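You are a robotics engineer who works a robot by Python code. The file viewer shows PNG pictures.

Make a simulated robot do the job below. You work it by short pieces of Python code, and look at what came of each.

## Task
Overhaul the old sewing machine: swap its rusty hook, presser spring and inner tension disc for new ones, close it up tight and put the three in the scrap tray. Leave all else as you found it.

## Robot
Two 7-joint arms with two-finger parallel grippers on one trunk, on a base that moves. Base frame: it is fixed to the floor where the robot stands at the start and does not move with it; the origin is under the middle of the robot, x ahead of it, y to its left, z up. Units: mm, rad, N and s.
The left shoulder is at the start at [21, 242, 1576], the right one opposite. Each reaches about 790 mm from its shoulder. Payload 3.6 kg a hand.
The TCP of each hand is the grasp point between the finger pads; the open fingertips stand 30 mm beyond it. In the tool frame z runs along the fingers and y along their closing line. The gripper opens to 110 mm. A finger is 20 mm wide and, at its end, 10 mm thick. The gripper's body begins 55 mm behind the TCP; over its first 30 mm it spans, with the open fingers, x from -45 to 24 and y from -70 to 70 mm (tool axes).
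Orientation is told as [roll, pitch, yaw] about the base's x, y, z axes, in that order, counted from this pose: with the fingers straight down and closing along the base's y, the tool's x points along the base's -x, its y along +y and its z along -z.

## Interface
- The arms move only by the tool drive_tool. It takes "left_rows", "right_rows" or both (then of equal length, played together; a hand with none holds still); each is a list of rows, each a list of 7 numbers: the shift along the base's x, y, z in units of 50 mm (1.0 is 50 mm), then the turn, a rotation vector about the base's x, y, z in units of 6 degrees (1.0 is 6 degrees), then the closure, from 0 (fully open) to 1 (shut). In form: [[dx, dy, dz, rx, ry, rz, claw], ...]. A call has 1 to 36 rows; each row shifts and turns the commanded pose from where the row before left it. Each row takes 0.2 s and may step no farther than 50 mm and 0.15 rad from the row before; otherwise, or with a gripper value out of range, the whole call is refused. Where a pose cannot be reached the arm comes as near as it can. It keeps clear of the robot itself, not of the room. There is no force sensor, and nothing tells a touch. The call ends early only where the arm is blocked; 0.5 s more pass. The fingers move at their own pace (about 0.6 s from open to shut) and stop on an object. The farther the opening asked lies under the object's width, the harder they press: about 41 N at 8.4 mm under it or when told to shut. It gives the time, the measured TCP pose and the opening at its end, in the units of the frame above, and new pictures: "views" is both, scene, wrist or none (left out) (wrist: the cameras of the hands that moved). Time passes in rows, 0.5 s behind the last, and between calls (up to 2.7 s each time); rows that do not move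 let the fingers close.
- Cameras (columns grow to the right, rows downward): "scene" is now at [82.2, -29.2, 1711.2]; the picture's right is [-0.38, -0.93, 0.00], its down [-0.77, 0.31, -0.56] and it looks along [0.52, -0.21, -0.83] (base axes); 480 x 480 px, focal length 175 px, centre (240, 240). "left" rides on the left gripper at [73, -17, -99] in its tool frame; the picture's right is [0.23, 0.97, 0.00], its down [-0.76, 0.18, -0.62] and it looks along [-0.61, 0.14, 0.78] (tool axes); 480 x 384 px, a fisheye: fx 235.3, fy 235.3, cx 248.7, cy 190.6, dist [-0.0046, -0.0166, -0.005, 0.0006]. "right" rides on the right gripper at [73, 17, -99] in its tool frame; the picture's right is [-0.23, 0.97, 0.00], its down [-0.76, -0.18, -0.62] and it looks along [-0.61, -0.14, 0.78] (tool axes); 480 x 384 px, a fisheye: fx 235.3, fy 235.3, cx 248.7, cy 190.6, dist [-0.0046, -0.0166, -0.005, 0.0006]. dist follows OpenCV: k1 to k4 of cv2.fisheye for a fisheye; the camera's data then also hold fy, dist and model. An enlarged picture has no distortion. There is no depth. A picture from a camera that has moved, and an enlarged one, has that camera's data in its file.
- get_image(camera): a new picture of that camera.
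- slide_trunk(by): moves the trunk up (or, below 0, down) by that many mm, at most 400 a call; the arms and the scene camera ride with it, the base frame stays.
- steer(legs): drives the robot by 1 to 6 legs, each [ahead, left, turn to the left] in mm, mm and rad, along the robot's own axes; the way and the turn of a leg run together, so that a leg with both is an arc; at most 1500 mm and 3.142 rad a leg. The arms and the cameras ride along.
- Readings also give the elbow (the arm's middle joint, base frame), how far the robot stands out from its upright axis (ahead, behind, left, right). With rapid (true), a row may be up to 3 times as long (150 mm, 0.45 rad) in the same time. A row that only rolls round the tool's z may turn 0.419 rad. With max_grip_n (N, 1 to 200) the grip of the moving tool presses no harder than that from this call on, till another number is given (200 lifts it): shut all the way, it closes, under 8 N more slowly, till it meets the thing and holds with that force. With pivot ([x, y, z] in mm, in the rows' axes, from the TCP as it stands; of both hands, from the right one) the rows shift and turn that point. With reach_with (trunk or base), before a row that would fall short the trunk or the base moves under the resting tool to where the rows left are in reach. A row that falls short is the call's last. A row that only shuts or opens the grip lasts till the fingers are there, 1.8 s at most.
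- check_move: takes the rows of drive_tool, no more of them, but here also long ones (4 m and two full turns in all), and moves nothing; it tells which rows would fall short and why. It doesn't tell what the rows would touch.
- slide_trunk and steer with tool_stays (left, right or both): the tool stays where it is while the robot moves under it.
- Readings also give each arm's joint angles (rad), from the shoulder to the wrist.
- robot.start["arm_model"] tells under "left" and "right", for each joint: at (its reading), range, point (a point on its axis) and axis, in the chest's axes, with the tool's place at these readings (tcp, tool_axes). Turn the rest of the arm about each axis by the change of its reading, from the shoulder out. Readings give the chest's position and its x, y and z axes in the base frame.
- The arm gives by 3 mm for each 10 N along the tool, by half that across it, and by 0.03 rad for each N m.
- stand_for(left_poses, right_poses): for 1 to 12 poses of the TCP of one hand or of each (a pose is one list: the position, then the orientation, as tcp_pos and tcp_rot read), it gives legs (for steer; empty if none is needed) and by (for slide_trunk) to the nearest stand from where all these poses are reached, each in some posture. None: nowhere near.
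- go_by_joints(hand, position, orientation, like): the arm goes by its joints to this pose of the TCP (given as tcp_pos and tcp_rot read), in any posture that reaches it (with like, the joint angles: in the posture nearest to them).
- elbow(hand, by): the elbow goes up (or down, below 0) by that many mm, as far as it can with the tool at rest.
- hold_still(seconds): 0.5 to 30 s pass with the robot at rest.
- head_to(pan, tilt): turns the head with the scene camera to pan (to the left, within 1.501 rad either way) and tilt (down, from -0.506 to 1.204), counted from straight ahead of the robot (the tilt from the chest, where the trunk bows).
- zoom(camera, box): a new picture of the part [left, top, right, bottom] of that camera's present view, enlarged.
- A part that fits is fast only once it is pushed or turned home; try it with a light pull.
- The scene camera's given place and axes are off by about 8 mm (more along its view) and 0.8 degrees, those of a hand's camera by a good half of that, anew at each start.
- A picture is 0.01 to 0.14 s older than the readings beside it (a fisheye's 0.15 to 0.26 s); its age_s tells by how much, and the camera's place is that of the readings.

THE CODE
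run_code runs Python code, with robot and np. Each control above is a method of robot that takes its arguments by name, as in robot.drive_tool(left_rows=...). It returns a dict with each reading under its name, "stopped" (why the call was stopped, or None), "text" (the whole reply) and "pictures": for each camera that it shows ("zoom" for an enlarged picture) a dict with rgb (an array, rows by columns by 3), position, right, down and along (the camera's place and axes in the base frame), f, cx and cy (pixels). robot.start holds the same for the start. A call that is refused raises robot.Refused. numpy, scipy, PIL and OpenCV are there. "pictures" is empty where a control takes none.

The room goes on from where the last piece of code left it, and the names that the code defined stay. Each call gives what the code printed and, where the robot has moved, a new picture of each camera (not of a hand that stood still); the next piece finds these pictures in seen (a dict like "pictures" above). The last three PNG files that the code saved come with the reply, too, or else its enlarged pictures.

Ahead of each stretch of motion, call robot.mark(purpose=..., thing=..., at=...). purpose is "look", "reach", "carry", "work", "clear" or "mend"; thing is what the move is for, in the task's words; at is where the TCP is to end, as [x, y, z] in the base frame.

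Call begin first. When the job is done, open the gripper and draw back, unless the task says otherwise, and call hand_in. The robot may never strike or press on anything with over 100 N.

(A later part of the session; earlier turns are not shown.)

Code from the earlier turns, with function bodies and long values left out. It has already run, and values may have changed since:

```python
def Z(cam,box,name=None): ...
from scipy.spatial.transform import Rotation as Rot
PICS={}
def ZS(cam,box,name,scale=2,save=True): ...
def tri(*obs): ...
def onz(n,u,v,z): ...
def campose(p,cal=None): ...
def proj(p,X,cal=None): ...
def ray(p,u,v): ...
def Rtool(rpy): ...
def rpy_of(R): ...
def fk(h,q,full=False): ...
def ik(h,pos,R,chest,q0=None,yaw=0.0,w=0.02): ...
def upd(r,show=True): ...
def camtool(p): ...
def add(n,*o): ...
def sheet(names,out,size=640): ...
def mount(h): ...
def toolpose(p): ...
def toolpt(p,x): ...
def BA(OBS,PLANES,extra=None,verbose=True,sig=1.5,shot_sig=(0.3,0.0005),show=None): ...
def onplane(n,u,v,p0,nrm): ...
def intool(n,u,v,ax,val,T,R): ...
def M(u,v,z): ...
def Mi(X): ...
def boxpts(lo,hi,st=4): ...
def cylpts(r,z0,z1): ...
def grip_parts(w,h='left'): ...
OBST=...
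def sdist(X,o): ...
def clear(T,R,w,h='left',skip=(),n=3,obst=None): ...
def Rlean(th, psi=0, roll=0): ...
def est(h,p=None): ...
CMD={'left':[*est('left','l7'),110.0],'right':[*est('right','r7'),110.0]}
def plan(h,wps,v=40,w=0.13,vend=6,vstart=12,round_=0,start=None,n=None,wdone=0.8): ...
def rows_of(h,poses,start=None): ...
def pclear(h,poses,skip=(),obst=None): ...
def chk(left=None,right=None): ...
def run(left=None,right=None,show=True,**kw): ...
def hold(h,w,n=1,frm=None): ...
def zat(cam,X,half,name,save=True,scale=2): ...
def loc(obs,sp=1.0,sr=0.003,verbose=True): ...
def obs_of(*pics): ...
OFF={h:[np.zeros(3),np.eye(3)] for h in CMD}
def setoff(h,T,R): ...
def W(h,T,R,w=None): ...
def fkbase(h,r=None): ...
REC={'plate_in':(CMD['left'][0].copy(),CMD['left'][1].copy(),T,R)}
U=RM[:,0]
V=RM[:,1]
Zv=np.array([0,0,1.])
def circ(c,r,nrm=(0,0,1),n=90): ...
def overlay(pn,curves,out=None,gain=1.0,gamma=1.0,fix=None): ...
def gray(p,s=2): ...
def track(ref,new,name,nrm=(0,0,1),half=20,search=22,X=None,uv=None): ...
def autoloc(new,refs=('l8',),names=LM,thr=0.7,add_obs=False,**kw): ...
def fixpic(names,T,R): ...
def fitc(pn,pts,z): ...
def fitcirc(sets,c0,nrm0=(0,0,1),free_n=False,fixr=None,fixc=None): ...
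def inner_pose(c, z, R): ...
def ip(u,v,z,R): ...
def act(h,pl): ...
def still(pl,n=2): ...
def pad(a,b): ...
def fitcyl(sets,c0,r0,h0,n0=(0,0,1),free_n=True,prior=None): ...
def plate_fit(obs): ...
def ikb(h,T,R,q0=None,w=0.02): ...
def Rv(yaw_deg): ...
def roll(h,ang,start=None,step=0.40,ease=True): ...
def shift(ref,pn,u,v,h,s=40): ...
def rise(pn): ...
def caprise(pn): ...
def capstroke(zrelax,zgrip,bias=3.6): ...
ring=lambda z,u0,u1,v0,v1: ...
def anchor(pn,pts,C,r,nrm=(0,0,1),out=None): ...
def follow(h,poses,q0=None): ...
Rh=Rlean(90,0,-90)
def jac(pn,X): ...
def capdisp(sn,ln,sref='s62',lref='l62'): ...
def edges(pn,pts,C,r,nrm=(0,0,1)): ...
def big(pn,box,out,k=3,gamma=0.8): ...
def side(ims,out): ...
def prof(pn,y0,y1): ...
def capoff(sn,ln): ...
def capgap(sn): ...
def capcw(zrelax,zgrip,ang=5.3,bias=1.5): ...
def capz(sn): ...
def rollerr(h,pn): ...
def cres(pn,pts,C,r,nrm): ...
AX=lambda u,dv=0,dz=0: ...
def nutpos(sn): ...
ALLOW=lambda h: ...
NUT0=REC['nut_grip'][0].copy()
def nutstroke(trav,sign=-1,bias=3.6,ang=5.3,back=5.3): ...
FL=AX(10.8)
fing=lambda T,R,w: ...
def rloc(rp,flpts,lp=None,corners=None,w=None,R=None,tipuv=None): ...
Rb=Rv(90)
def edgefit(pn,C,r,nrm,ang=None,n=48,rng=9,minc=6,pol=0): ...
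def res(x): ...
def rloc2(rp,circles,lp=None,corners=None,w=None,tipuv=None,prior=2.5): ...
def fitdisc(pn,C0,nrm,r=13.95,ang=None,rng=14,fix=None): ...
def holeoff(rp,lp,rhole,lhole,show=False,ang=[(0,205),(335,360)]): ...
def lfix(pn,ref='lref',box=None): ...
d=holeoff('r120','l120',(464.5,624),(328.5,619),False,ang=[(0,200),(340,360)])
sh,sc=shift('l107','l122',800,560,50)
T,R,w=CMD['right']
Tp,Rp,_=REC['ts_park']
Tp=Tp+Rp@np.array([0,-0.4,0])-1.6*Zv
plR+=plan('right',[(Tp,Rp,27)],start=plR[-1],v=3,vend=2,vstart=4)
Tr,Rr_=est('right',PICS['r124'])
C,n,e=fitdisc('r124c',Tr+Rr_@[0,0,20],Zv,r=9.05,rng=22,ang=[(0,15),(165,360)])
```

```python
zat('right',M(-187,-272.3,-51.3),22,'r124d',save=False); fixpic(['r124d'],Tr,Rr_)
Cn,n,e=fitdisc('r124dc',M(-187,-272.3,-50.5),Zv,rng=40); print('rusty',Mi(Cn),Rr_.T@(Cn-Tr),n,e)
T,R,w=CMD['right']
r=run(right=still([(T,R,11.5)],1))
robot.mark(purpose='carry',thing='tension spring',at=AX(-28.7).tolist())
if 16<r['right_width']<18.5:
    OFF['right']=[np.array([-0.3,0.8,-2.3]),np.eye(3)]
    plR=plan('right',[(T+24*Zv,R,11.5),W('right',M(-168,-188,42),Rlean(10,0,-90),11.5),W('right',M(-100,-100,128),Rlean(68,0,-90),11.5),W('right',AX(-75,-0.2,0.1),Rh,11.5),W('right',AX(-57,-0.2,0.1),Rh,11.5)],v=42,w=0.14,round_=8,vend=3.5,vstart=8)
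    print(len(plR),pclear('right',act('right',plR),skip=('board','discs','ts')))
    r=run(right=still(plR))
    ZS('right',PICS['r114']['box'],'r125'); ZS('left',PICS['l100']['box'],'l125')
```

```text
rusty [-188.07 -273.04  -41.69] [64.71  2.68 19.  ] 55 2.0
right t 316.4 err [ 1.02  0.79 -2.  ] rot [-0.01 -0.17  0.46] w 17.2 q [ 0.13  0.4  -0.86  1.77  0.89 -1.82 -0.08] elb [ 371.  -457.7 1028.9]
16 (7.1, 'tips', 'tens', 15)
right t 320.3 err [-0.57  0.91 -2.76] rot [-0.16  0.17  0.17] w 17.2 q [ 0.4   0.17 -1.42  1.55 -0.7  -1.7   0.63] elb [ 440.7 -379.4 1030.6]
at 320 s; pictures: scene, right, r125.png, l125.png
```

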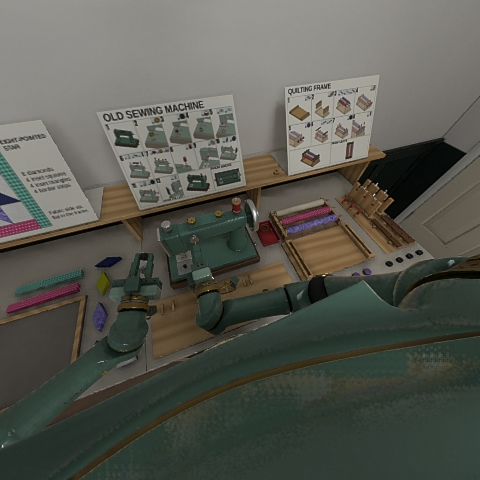

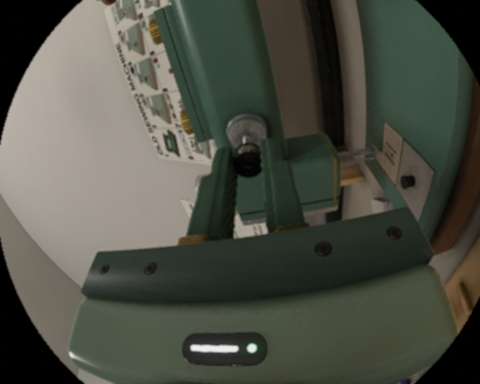

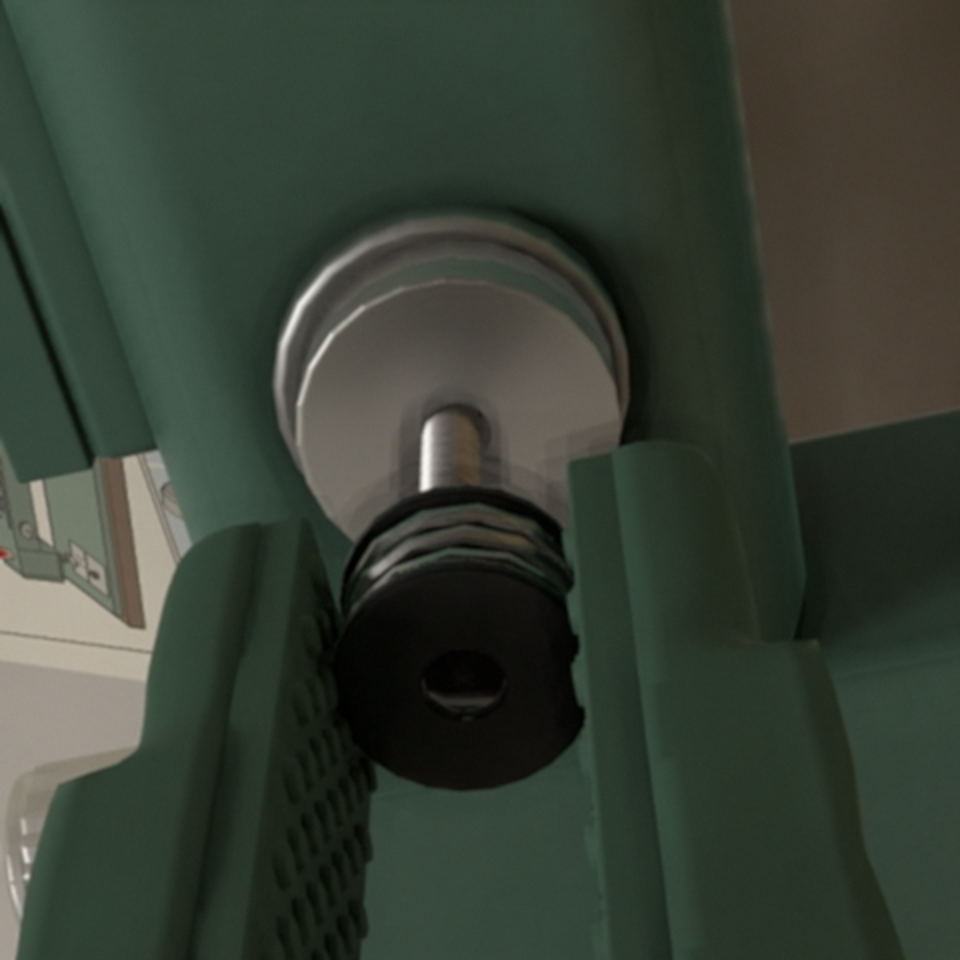

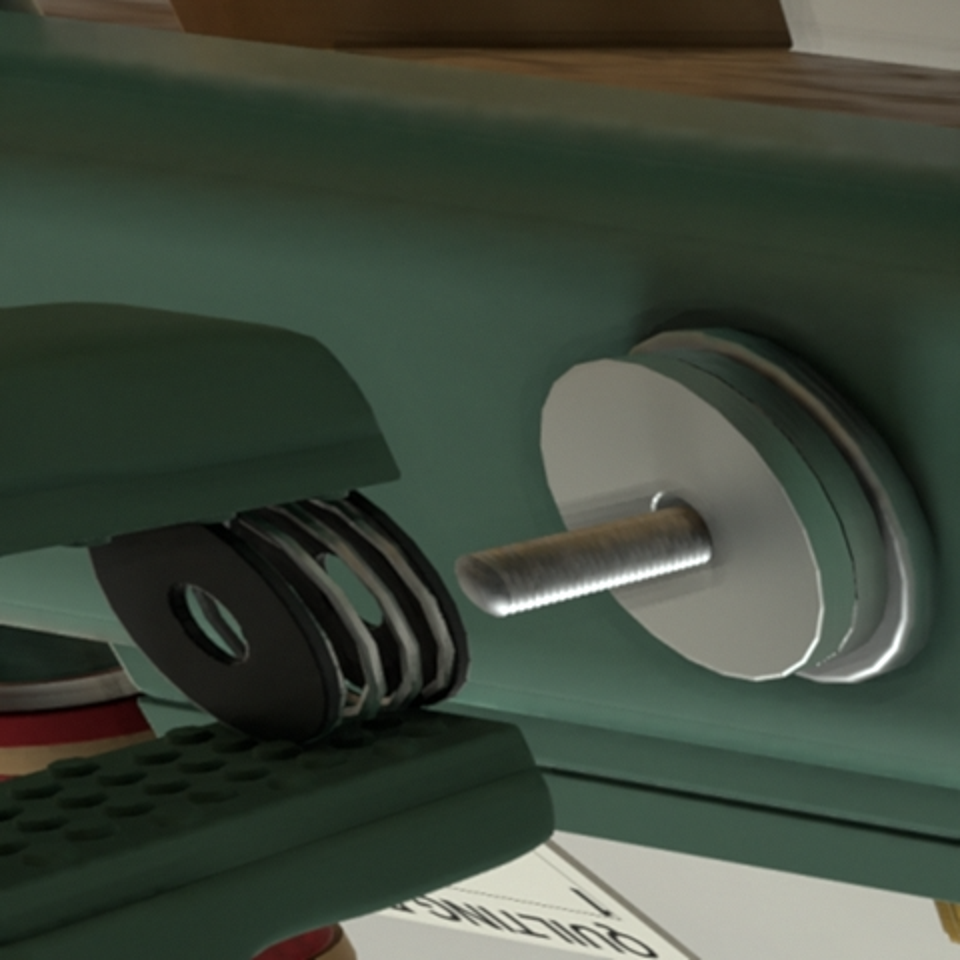

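```python
print(lfix('l125'))
Tr,Rr_=est('right',PICS['r125']); fixpic(['r125'],Tr,Rr_)
rp=[(297,430),(303,385),(328,330),(367,296),(410,283),(450,280),(500,287),(545,308),(585,345),(610,390),(620,425),(303,470),(325,510)]
anchor('r125c',rp,AX(2.6,0,-0.64),13.95,U)
X,rs=tri(('r125ca',464,684),('l125ca',208,623)); d=Mi(X)-Mi(AX(0)); print(d,rs,Rr_.T@(X-toolpose('r125ca')[0]))
cs=[circ(FL,15.75,U),np.vstack([circ(AX(u),2.5,U,24) for u in (-17.7,2.6)]),circ(X,9.1,U),circ(X+12*U,9.1,U),circ(X,3,U,30),circ(X+11.5*U,3,U,30)]
overlay('r125ca',cs,gamma=0.7); overlay('l125ca',cs,gamma=0.7)
```

```text
(array([0.2, 0.6]), 1.0)
r125c shift [0.8  0.12] rms 3.41
[-38.97  -1.24  -1.79] [0.1, 0.1] [ 0.56  0.17 18.16]
at 320 s; pictures: r125ca_o.png, l125ca_o.png
```

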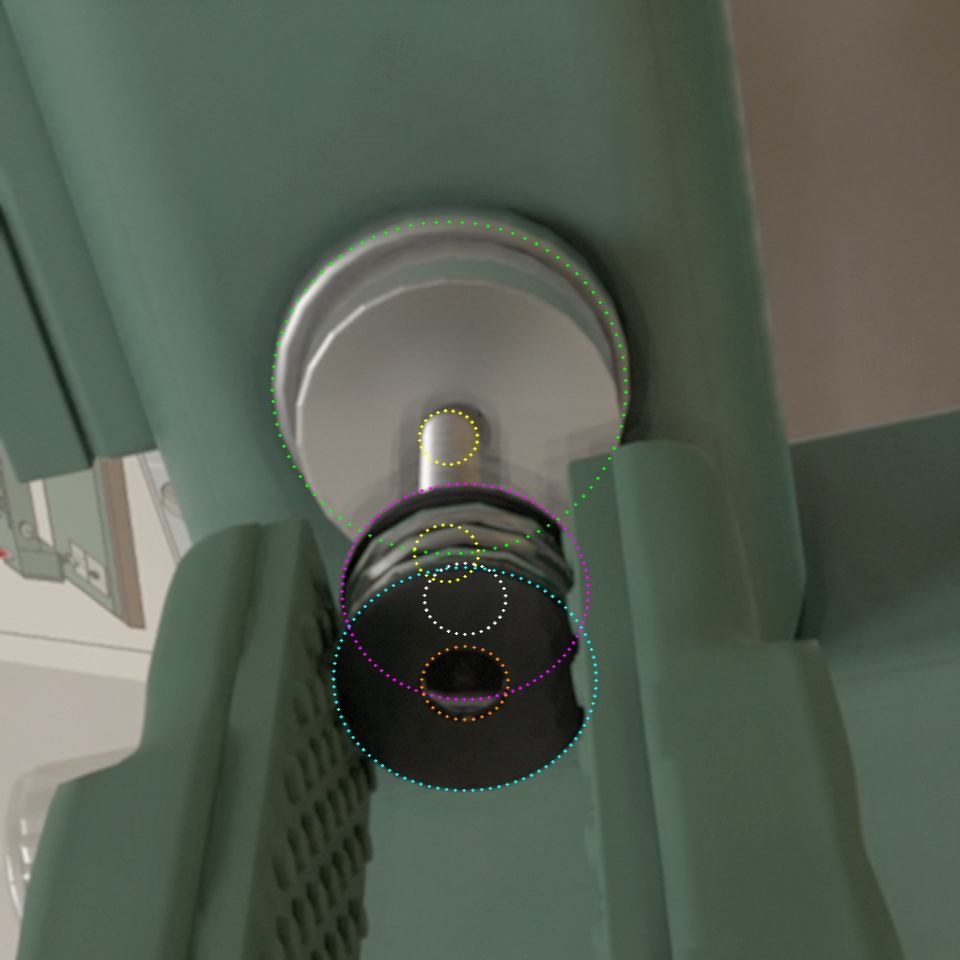

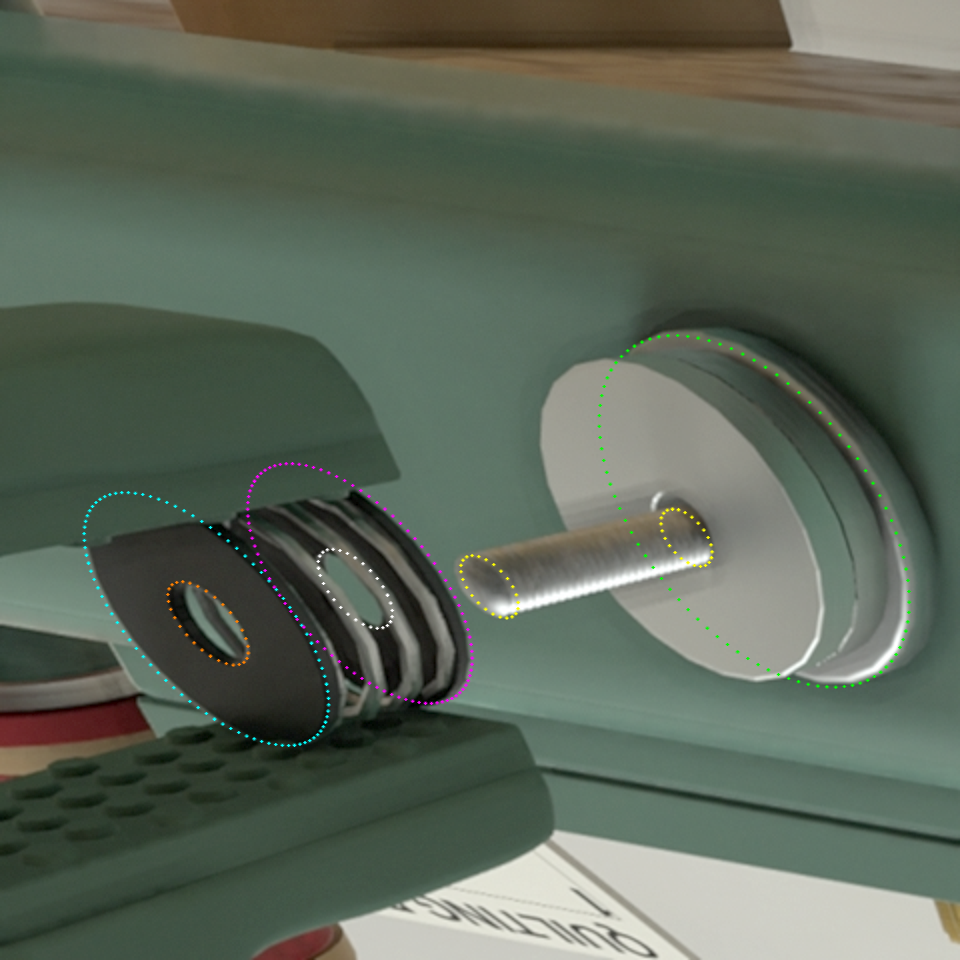

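```python
T,R,w=CMD['right']
r=run(right=still(plan('right',[(T+4.5*U+0.95*V+1.35*Zv,R,11.5)],v=3,vend=2.5,vstart=4)))
ZS('right',PICS['r114']['box'],'r126',save=False); ZS('left',PICS['l100']['box'],'l126',save=False)
def diffmove(r0,l0,r1,l1,rbox,lbox,Xr,Xl):
    """how far the held part moved between two pairs of pictures"""
    a,sa=shift(r0,r1,*rbox,s=40); b,sb=shift(l0,l1,*lbox,s=60); c=np.array(lfix(l1)[0])-np.array(lfix(l0)[0])
    A=np.vstack([-jac(r0+'ca',Xr),jac(l0+'ca',Xl)]); y=np.concatenate([a,b-c]); m,*_=np.linalg.lstsq(A,y,rcond=None)
    print('moved',m.round(2),'res',(A@m-y).round(1),round(sa,2),round(sb,2)); return m
m=diffmove('r125','l125','r126','l126',(450,300,70),(208,623,56),AX(3,-13),X); print('now',d+m)
sheet(['r126','l126'],'a',800)
```

```text
right t 321.2 err [-0.41  1.28 -3.61] rot [-0.16  0.17  0.17] w 17.2 q [ 0.41  0.17 -1.41  1.55 -0.69 -1.69  0.63] elb [ 443.2 -377.2 1034.5]
moved [4.82 0.61 1.12] res [-1.2  0.5  0.1  1.1] 0.84 0.91
now [-34.15  -0.63  -0.66]
at 321 s; pictures: scene, right, a.png
```

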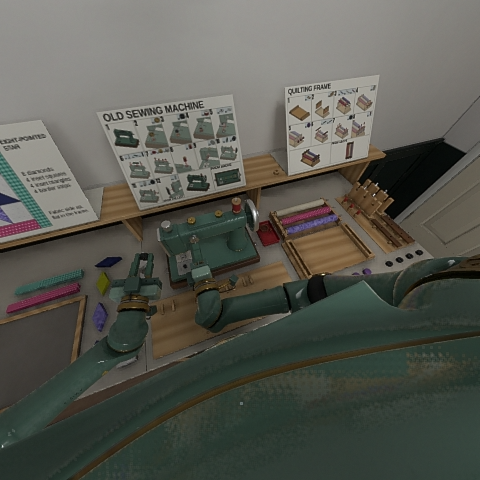

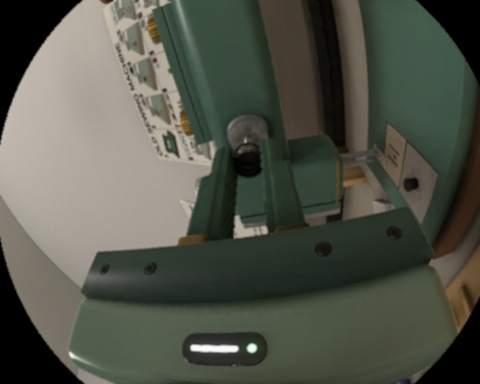

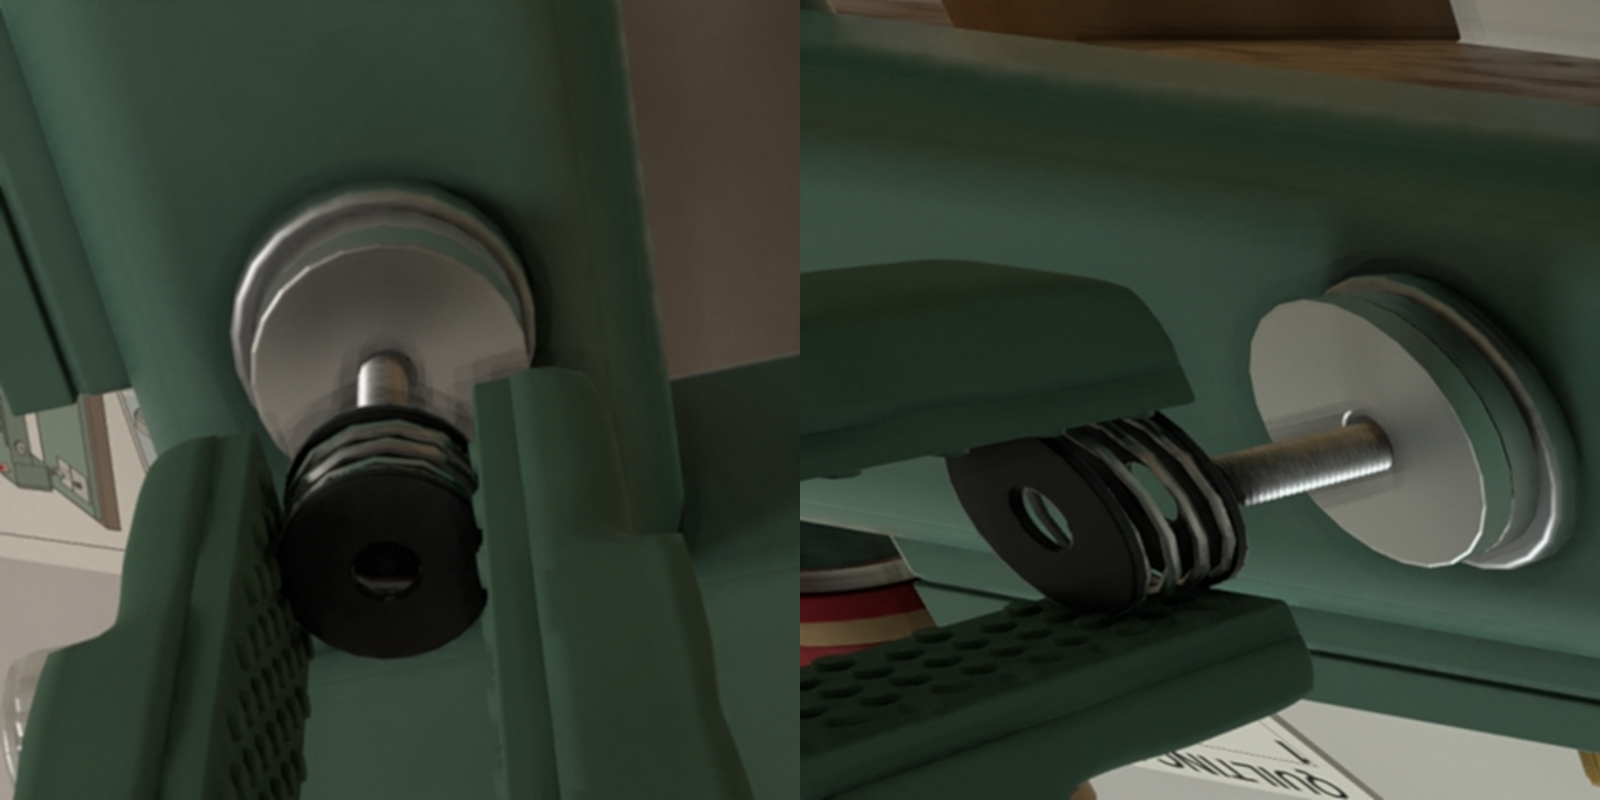

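```python
T,R,w=CMD['right']; cor=0.55*V+0.55*Zv
r=run(right=still(plan('right',[(T+1.2*U+cor,R,11.5),(T+8*U+cor,R,11.5)],v=2.5,vend=3,vstart=3),1))
ZS('right',PICS['r114']['box'],'r127',save=False); ZS('left',PICS['l100']['box'],'l127',save=False)
sheet(['r127','l127'],'a',800)
e=Mi(est('right')[0])-Mi(CMD['right'][0]); print(e)
```

```text
right t 322.3 err [ 1.07  1.13 -3.17] rot [-0.17  0.05  0.17] w 17.2 q [ 0.42  0.16 -1.41  1.53 -0.69 -1.67  0.63] elb [ 448.  -376.3 1035.8]
[ 1.01  1.18 -3.17]
at 322 s; pictures: scene, right, a.png
```

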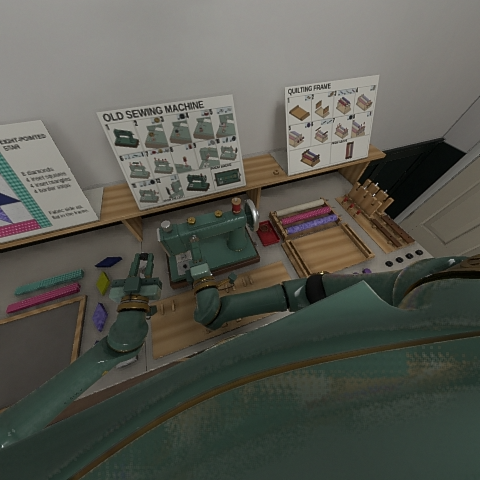

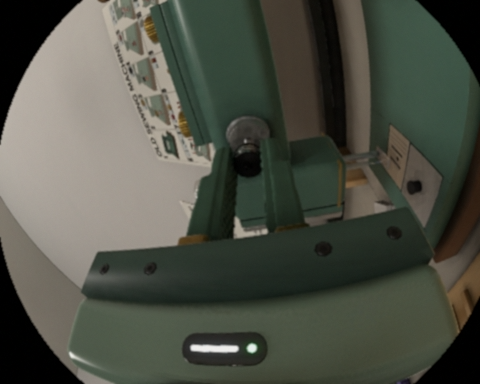

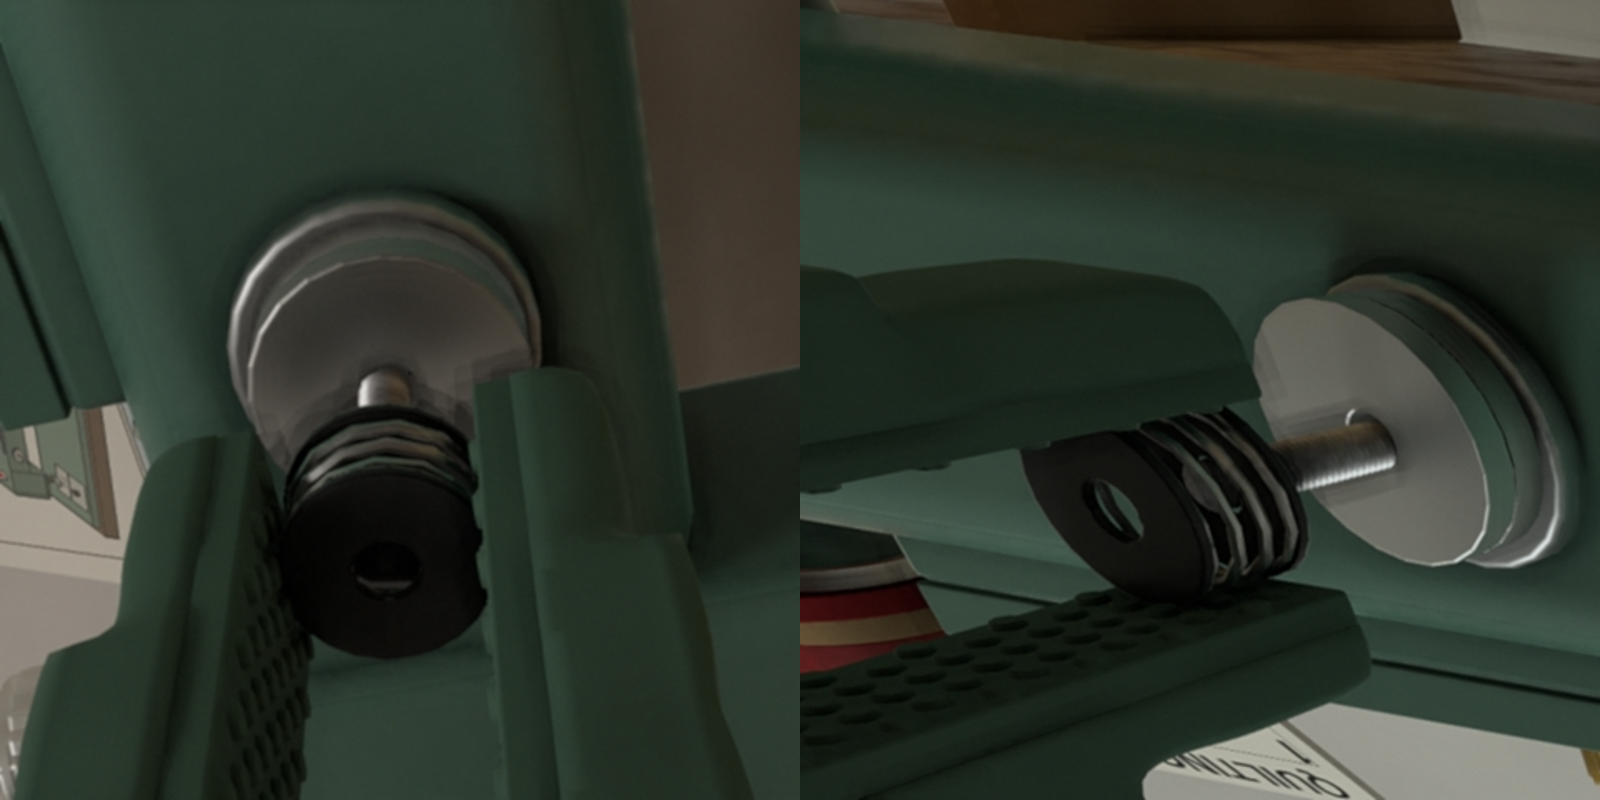

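```python
print([k for k in PICS.keys()][-40:])
print(Mi(CMD['right'][0]+OFF['right'][0]), Mi(REC['ts_grip'][0]), REC['ts_grip'][2], U,V)
ZS('scene',PICS['s92']['box'],'s130'); ZS('right',PICS['r114']['box'],'r130'); ZS('left',PICS['l100']['box'],'l130')
for k in ['nut_grip','nut_free','pair_grip','pair_park','ts_grip']:
    print(k, Mi(REC[k][0]), REC[k][2])
print(Mi(NUT0))
```

```text
['r113c', 'r114', 'l114', 's114', 'l114ca', 'r114c', 'r115', 'l115', 'r116', 'l116', 's116', 'l116ca', 'l117', 's117', 'r118', 'r118c', 'r119', 'r119b', 'r120', 'l120', 'l120ca', 'r120c', 'r121', 'l121', 'l122', 'l123', 'r124', 'r124c', 'r124d', 'r124dc', 'r125', 'l125', 'l125ca', 'r125c', 'r125ca', 'r126', 'l126', 'l126ca', 'r127', 'l127']
[-44.5  -68.65 154.29] [-29.13 -69.98 155.35] 12.0 [ 1.   -0.05 -0.  ] [0.05 1.   0.  ]
nut_grip [-38.64 -69.74 151.44] 0
nut_free [-45.64 -69.74 151.45] 0
pair_grip [-20.71 -70.51 154.71] 18
pair_park [-185.65 -272.98  -22.39] 18
ts_grip [-29.13 -69.98 155.35] 12.0
[-38.64 -69.74 151.44]
at 322 s; pictures: s130.png, r130.png, l130.png
```

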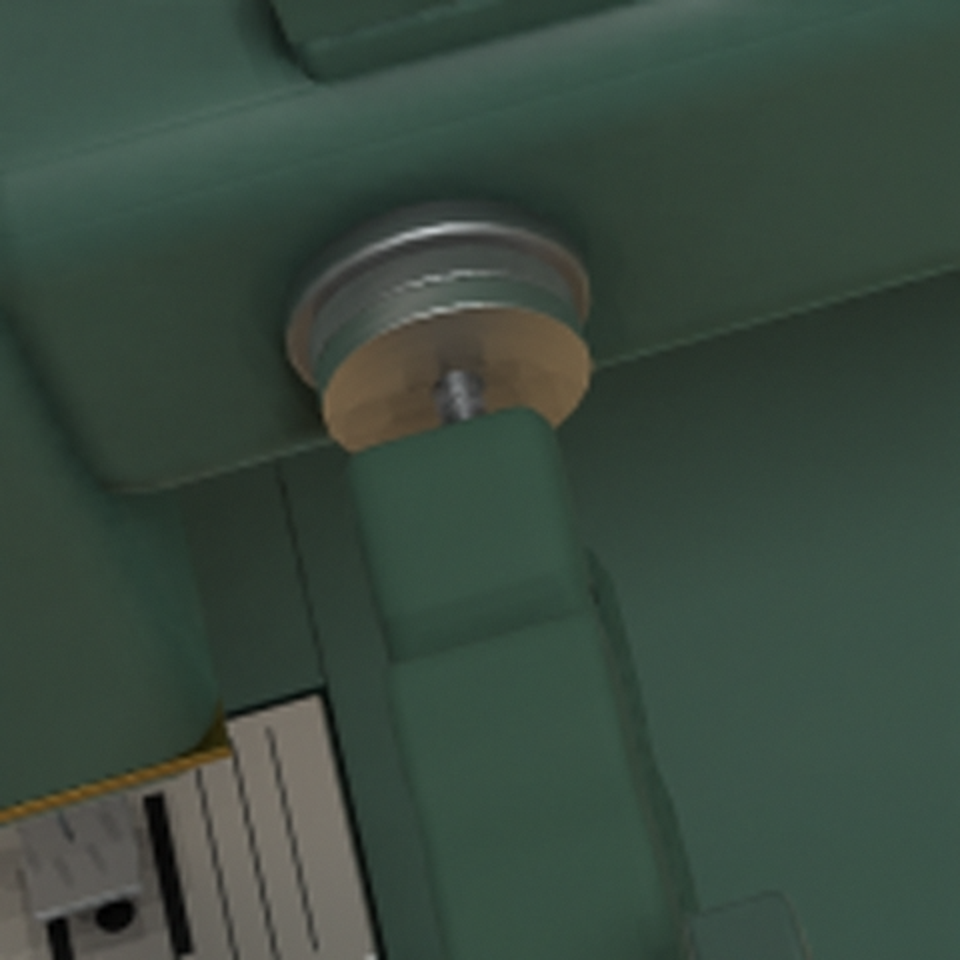

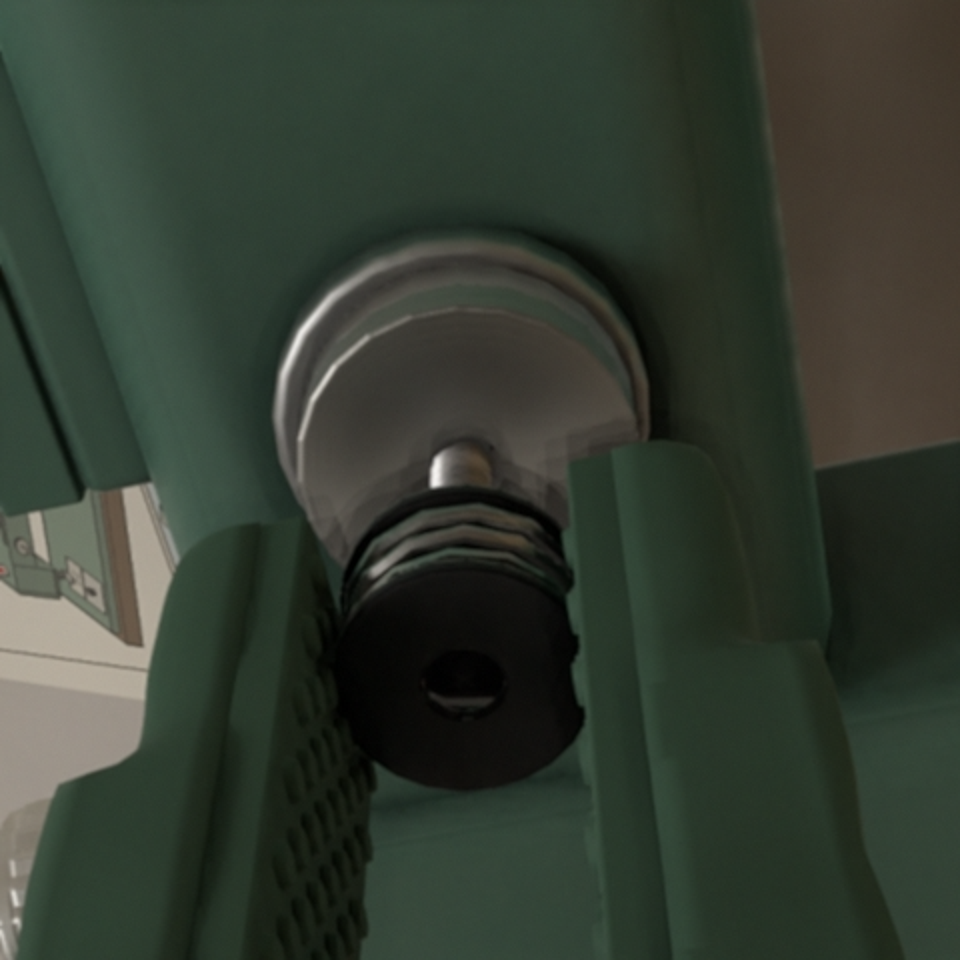

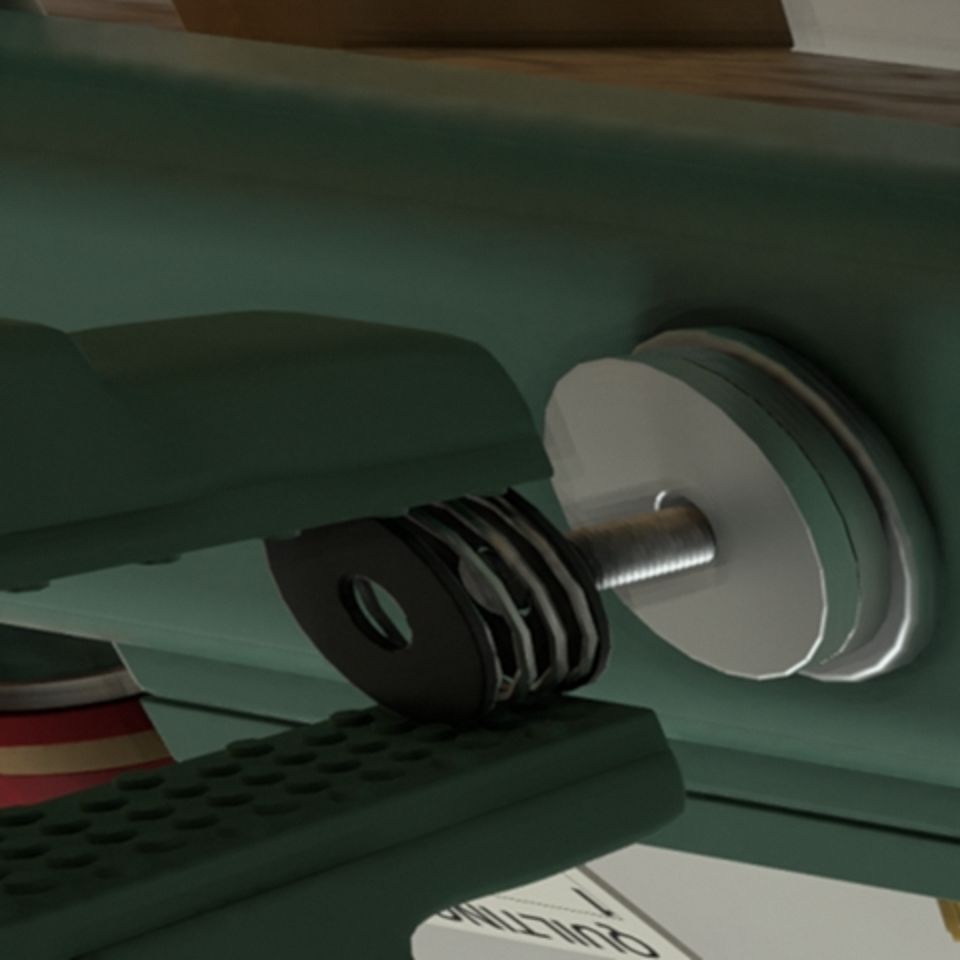

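```python
T,R,w=CMD['right']
Tg=T+18.0*U
robot.mark(purpose='carry',thing='tension spring',at=(Tg+OFF['right'][0]).tolist())
pl=plan('right',[(Tg,R,w)],v=4,vstart=5,vend=4)
print(len(pl))
r=run(right=still(pl,2))
ZS('scene',PICS['s92']['box'],'s131'); ZS('right',PICS['r114']['box'],'r131'); ZS('left',PICS['l100']['box'],'l131')
```

```text
5
right t 323.9 err [-1.31  0.33 -3.07] rot [-0.17  0.05  0.17] w 17.3 q [ 0.45  0.15 -1.39  1.5  -0.68 -1.64  0.62] elb [ 458.8 -373.8 1037.8]
at 324 s; pictures: scene, right, s131.png, r131.png, l131.png
```

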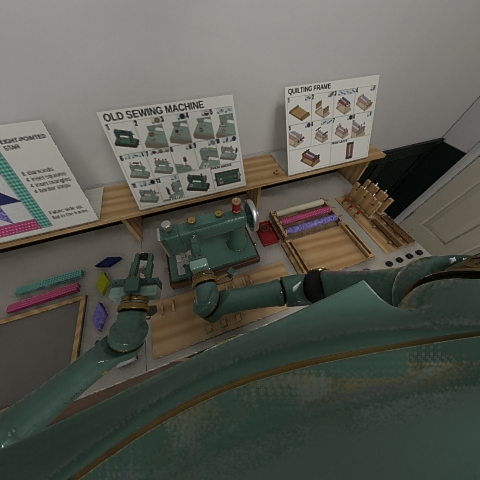

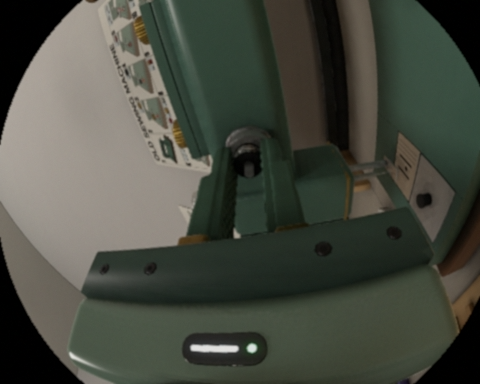

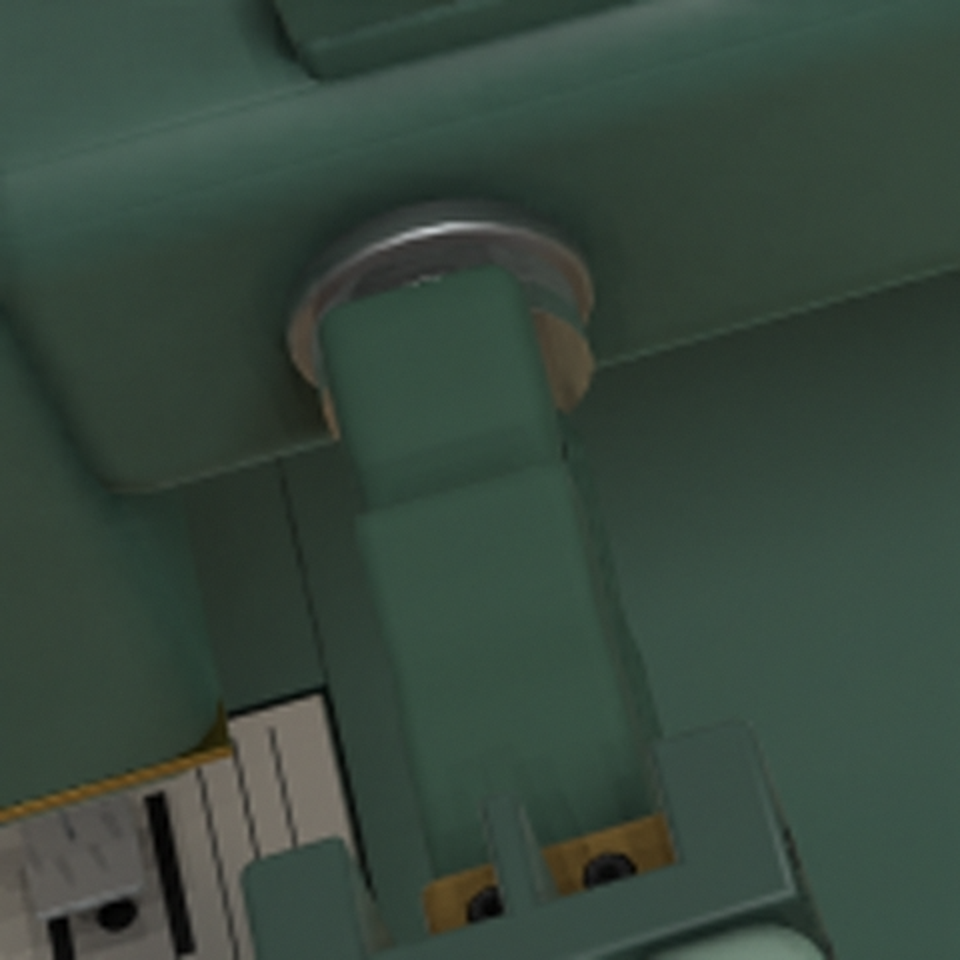

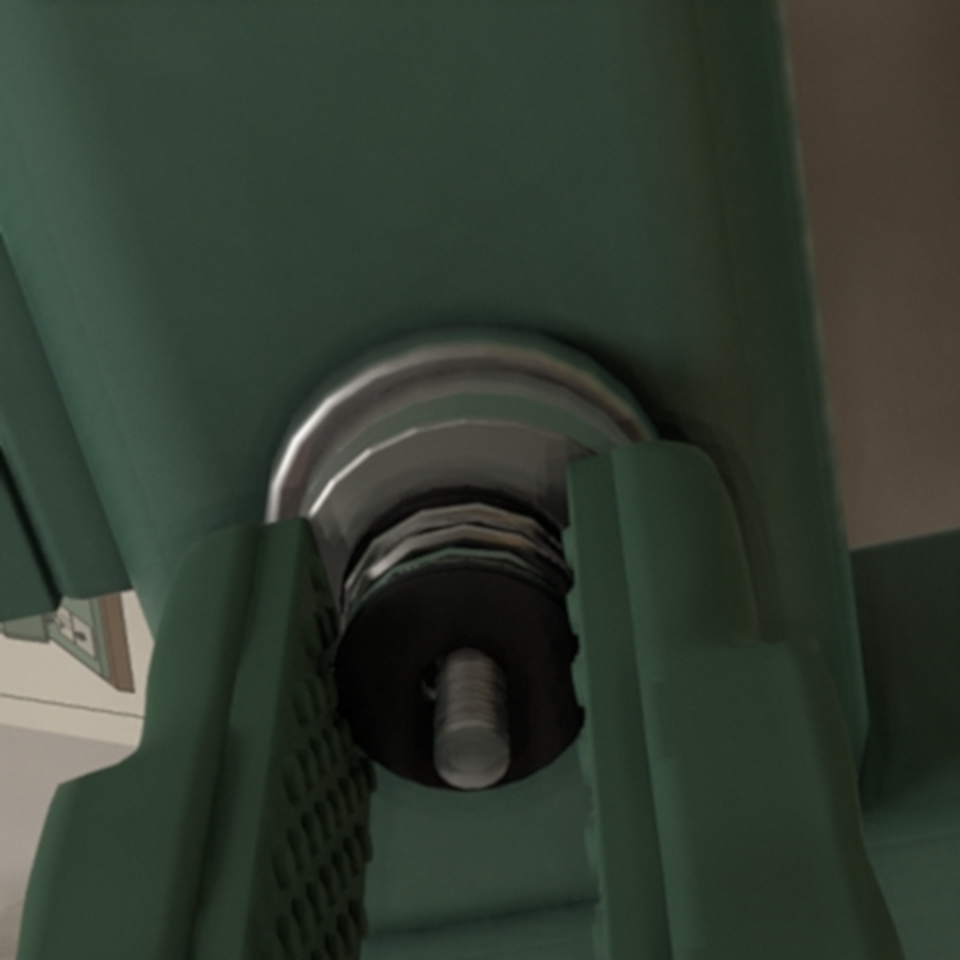

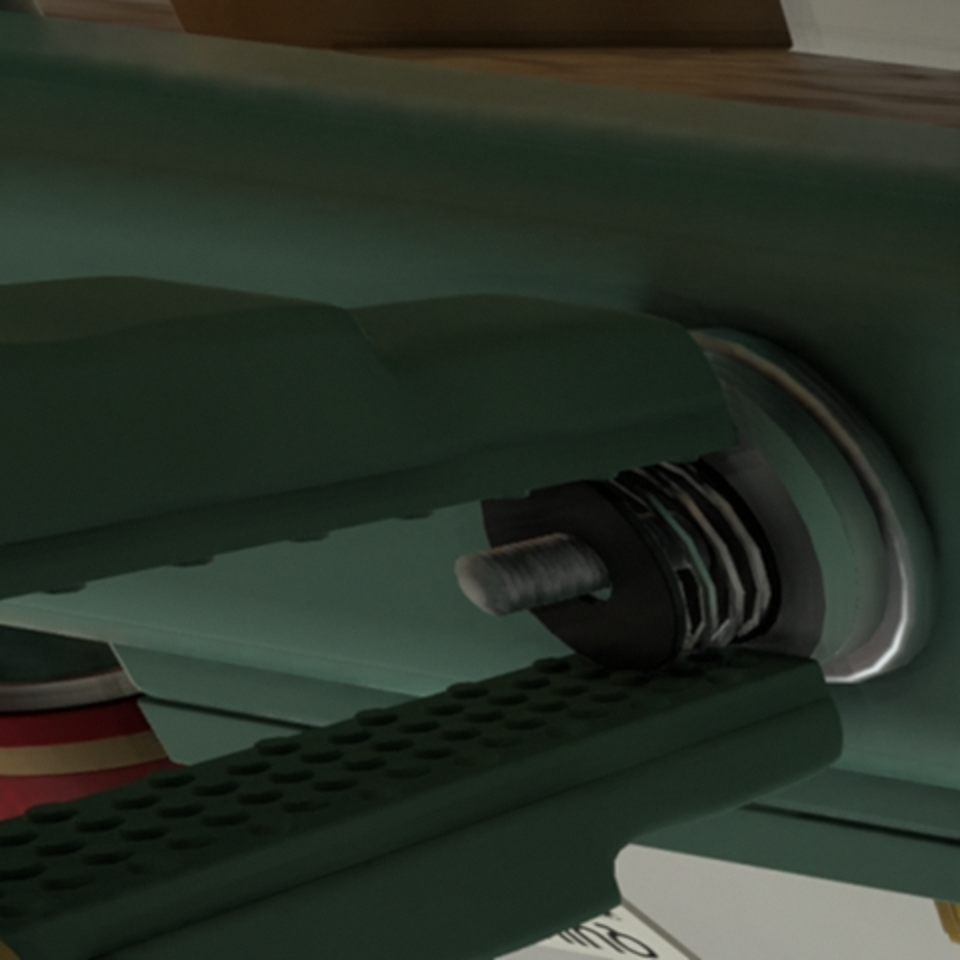

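```python
T,R,w=CMD['right']
Tp,Rb_,_=REC['pair_park']
print(Mi(Tp), np.degrees(Rot.from_matrix(Rb_@Rb.T).as_rotvec()))
p1=[(T-0.9*U,R,w),(T-0.9*U,R,29),(T-0.9*U+0.01*Zv,R,29)]
wps=[(T-48*U,R,29),(M(-120,-130,150),R,30),(Tp+75*Zv,Rb_,36),(Tp+32*Zv,Rb_,36)]
pr=p1+plan('right',wps,v=36,w=0.14,round_=12,start=p1[-1],vstart=10)
print(len(pr), pclear('right',act('right',pr[6:]),skip=('board','discs','ts','ndisc')))
fl=follow('right',act('right',pr))
for (Tt,Rt,wt),(q,e1,e2,el) in list(zip(pr,fl))[::2]: print(Mi(Tt).round(0),np.round(q,2),round(e1,1),Mi(el).round(0))
Tn,Rn,_=REC['nut_free']
pl=plan('left',[(M(-72,10,163),Rn,0),(Tn-24*U,Rn,0)],v=30,round_=12,vend=5)
print(len(pl), pclear('left',act('left',pl),skip=('board',)))
print(chk(right=pr[:36]))
print(chk(left=pl))
print(OBST.keys() if isinstance(OBST,dict) else OBST)
```

```text
[-185.65 -272.98  -22.39] [ 0.  0. -0.]
22 (36.3, 'tips', 'rails', 15)
[-27. -69. 157.] [ 0.45  0.15 -1.39  1.49 -0.68 -1.64  0.63] 0.0 [-286. -342.  220.]
[-27. -69. 157.] [ 0.45  0.15 -1.39  1.49 -0.68 -1.64  0.63] 0.0 [-286. -342.  220.]
[-63. -70. 156.] [ 0.38  0.17 -1.41  1.57 -0.71 -1.7   0.63] 0.0 [-306. -348.  212.]
[-110. -117.  151.] [ 0.28  0.32 -1.44  1.74 -0.76 -1.77  0.66] 0.0 [-337. -397.  209.]
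[-129. -149.  137.] [ 0.22  0.43 -1.41  1.93 -0.59 -1.75  0.56] 0.0 [-353. -432.  215.]
[-140. -174.  120.] [ 0.18  0.51 -1.32  2.08 -0.29 -1.74  0.43] 0.0 [-362. -457.  223.]
[-152. -199.  103.] [ 0.16  0.58 -1.21  2.18  0.06 -1.77  0.32] 0.0 [-365. -478.  233.]
[-163. -224.   86.] [ 0.16  0.64 -1.09  2.22  0.44 -1.82  0.24] 0.0 [-361. -495.  243.]
[-175. -249.   69.] [ 0.2   0.69 -0.99  2.19  0.84 -1.86  0.19] 0.0 [-351. -509.  255.]
[-185. -271.   50.] [ 0.25  0.72 -0.95  2.07  1.17 -1.9   0.11] 0.0 [-337. -516.  264.]
[-186. -273.   17.] [ 0.22  0.7  -0.96  1.97  1.08 -1.77  0.02] 0.0 [-343. -509.  258.]
8 (19.3, 'tips', 'tens', 7)
every row is in reach
left hand would fall short: row 4, 5, 6, 7, 8 (row 4: the arm would meet the other arm; short by 19.0 mm and 0.035 rad; the last pose is in reach with the trunk moved by 100.0 mm; with reach_with the robot looks for a place from which the rows are in reach)
dict_keys(['head', 'arm', 'tens', 'cap', 'nut1', 'bed', 'wood', 'foot', 'pillar', 'wheel', 'rolls', 'spool', 'nut2', 'cover', 'hub', 'rails', 'board', 'hold', 'ndisc', 'discs', 'ts'])
at 324 s; pictures: scene
```

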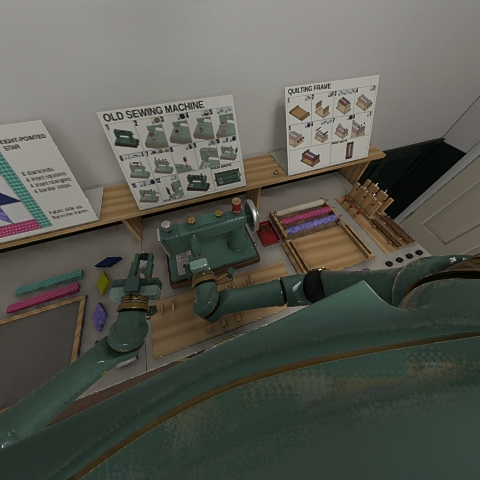

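```python
robot.mark(purpose='clear',thing='tension spring',at=(pr[-1][0]+OFF['right'][0]).tolist())
k=12
r=run(right=pr[:k],show=False)
ZS('left',PICS['l100']['box'],'l132')
robot.mark(purpose='carry',thing='tension nut',at=(pl[-1][0]).tolist())
pl2=plan('left',[(M(-72,10,163),Rn,0),(Tn-24*U,Rn,0)],v=24,round_=12,vend=5)
hold=[tuple(CMD['left'])]*2
a,b=pad(still(hold+pl2,2),pr[k:])
print(len(a))
r=run(left=a,right=b)
ZS('scene',PICS['s98']['box'],'s133',save=False); ZS('left',PICS['l98']['box'],'l133',save=False)
```

```text
13
left t 330.2 err [1.53 0.97 1.07] rot [-0.03 -0.07 -0.21] w 24.7 q [ 0.2   0.19 -1.2   1.63 -1.03 -1.32  1.87] elb [ 384.3  160.3 1021. ]
right t 330.2 err [-0.1  -0.21 -2.4 ] rot [0.   0.   0.34] w 35.8 q [ 0.18  0.67 -0.92  1.94  1.05 -1.77 -0.03] elb [ 382.2 -529.9 1070.7]
at 330 s; pictures: scene, right, left, l132.png
```

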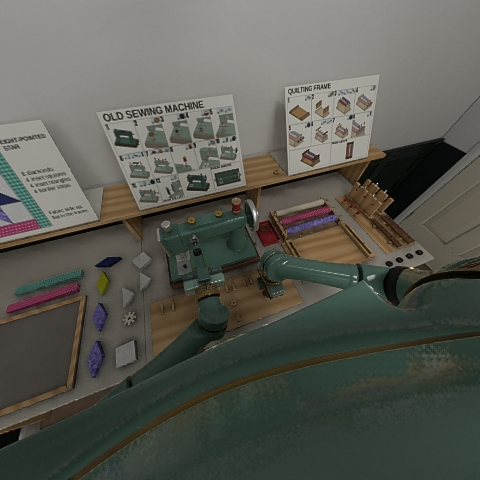

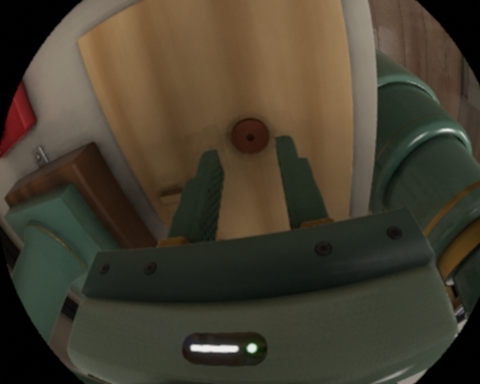

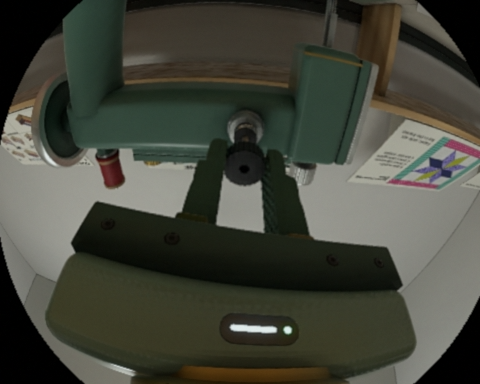

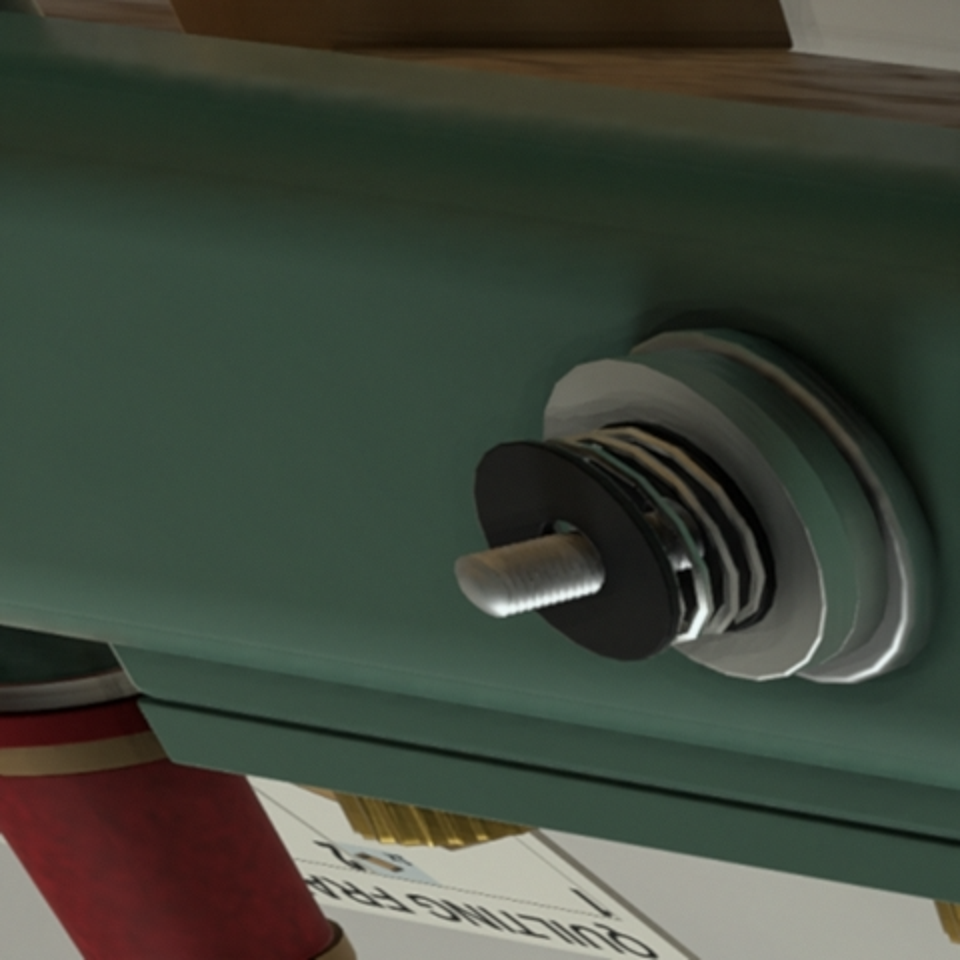

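```python
sheet(['s98','s133'],'a',800); sheet(['l98','l133'],'b',800); sheet(['snf','lnf'],'c',800)
for n in ['l98','l133','lnf']:
    T,R=est('left',PICS[n]); print(n,Mi(T).round(2),np.degrees(Rot.from_matrix(R@Rn.T).as_rotvec()).round(2), PICS[n]['box'])
```

```text
l98 [-67.76 -69.28 152.05] [-0.03 -0.16 -0.09] [np.float64(202.47639115724195), np.float64(109.94956858808223), np.float64(293.4742469005707), np.float64(200.94742433141096)]
l133 [-67.87 -69.34 152.07] [-0.05 -0.07 -0.12] [np.float64(202.47639115724195), np.float64(109.94956858808223), np.float64(293.4742469005707), np.float64(200.94742433141096)]
lnf [-56.64 -69.42 152.56] [-0.16 -0.21 -0.11] [np.float64(202.47639115724195), np.float64(109.94956858808223), np.float64(293.4742469005707), np.float64(200.94742433141096)]
at 330 s; pictures: a.png, b.png, c.png
```

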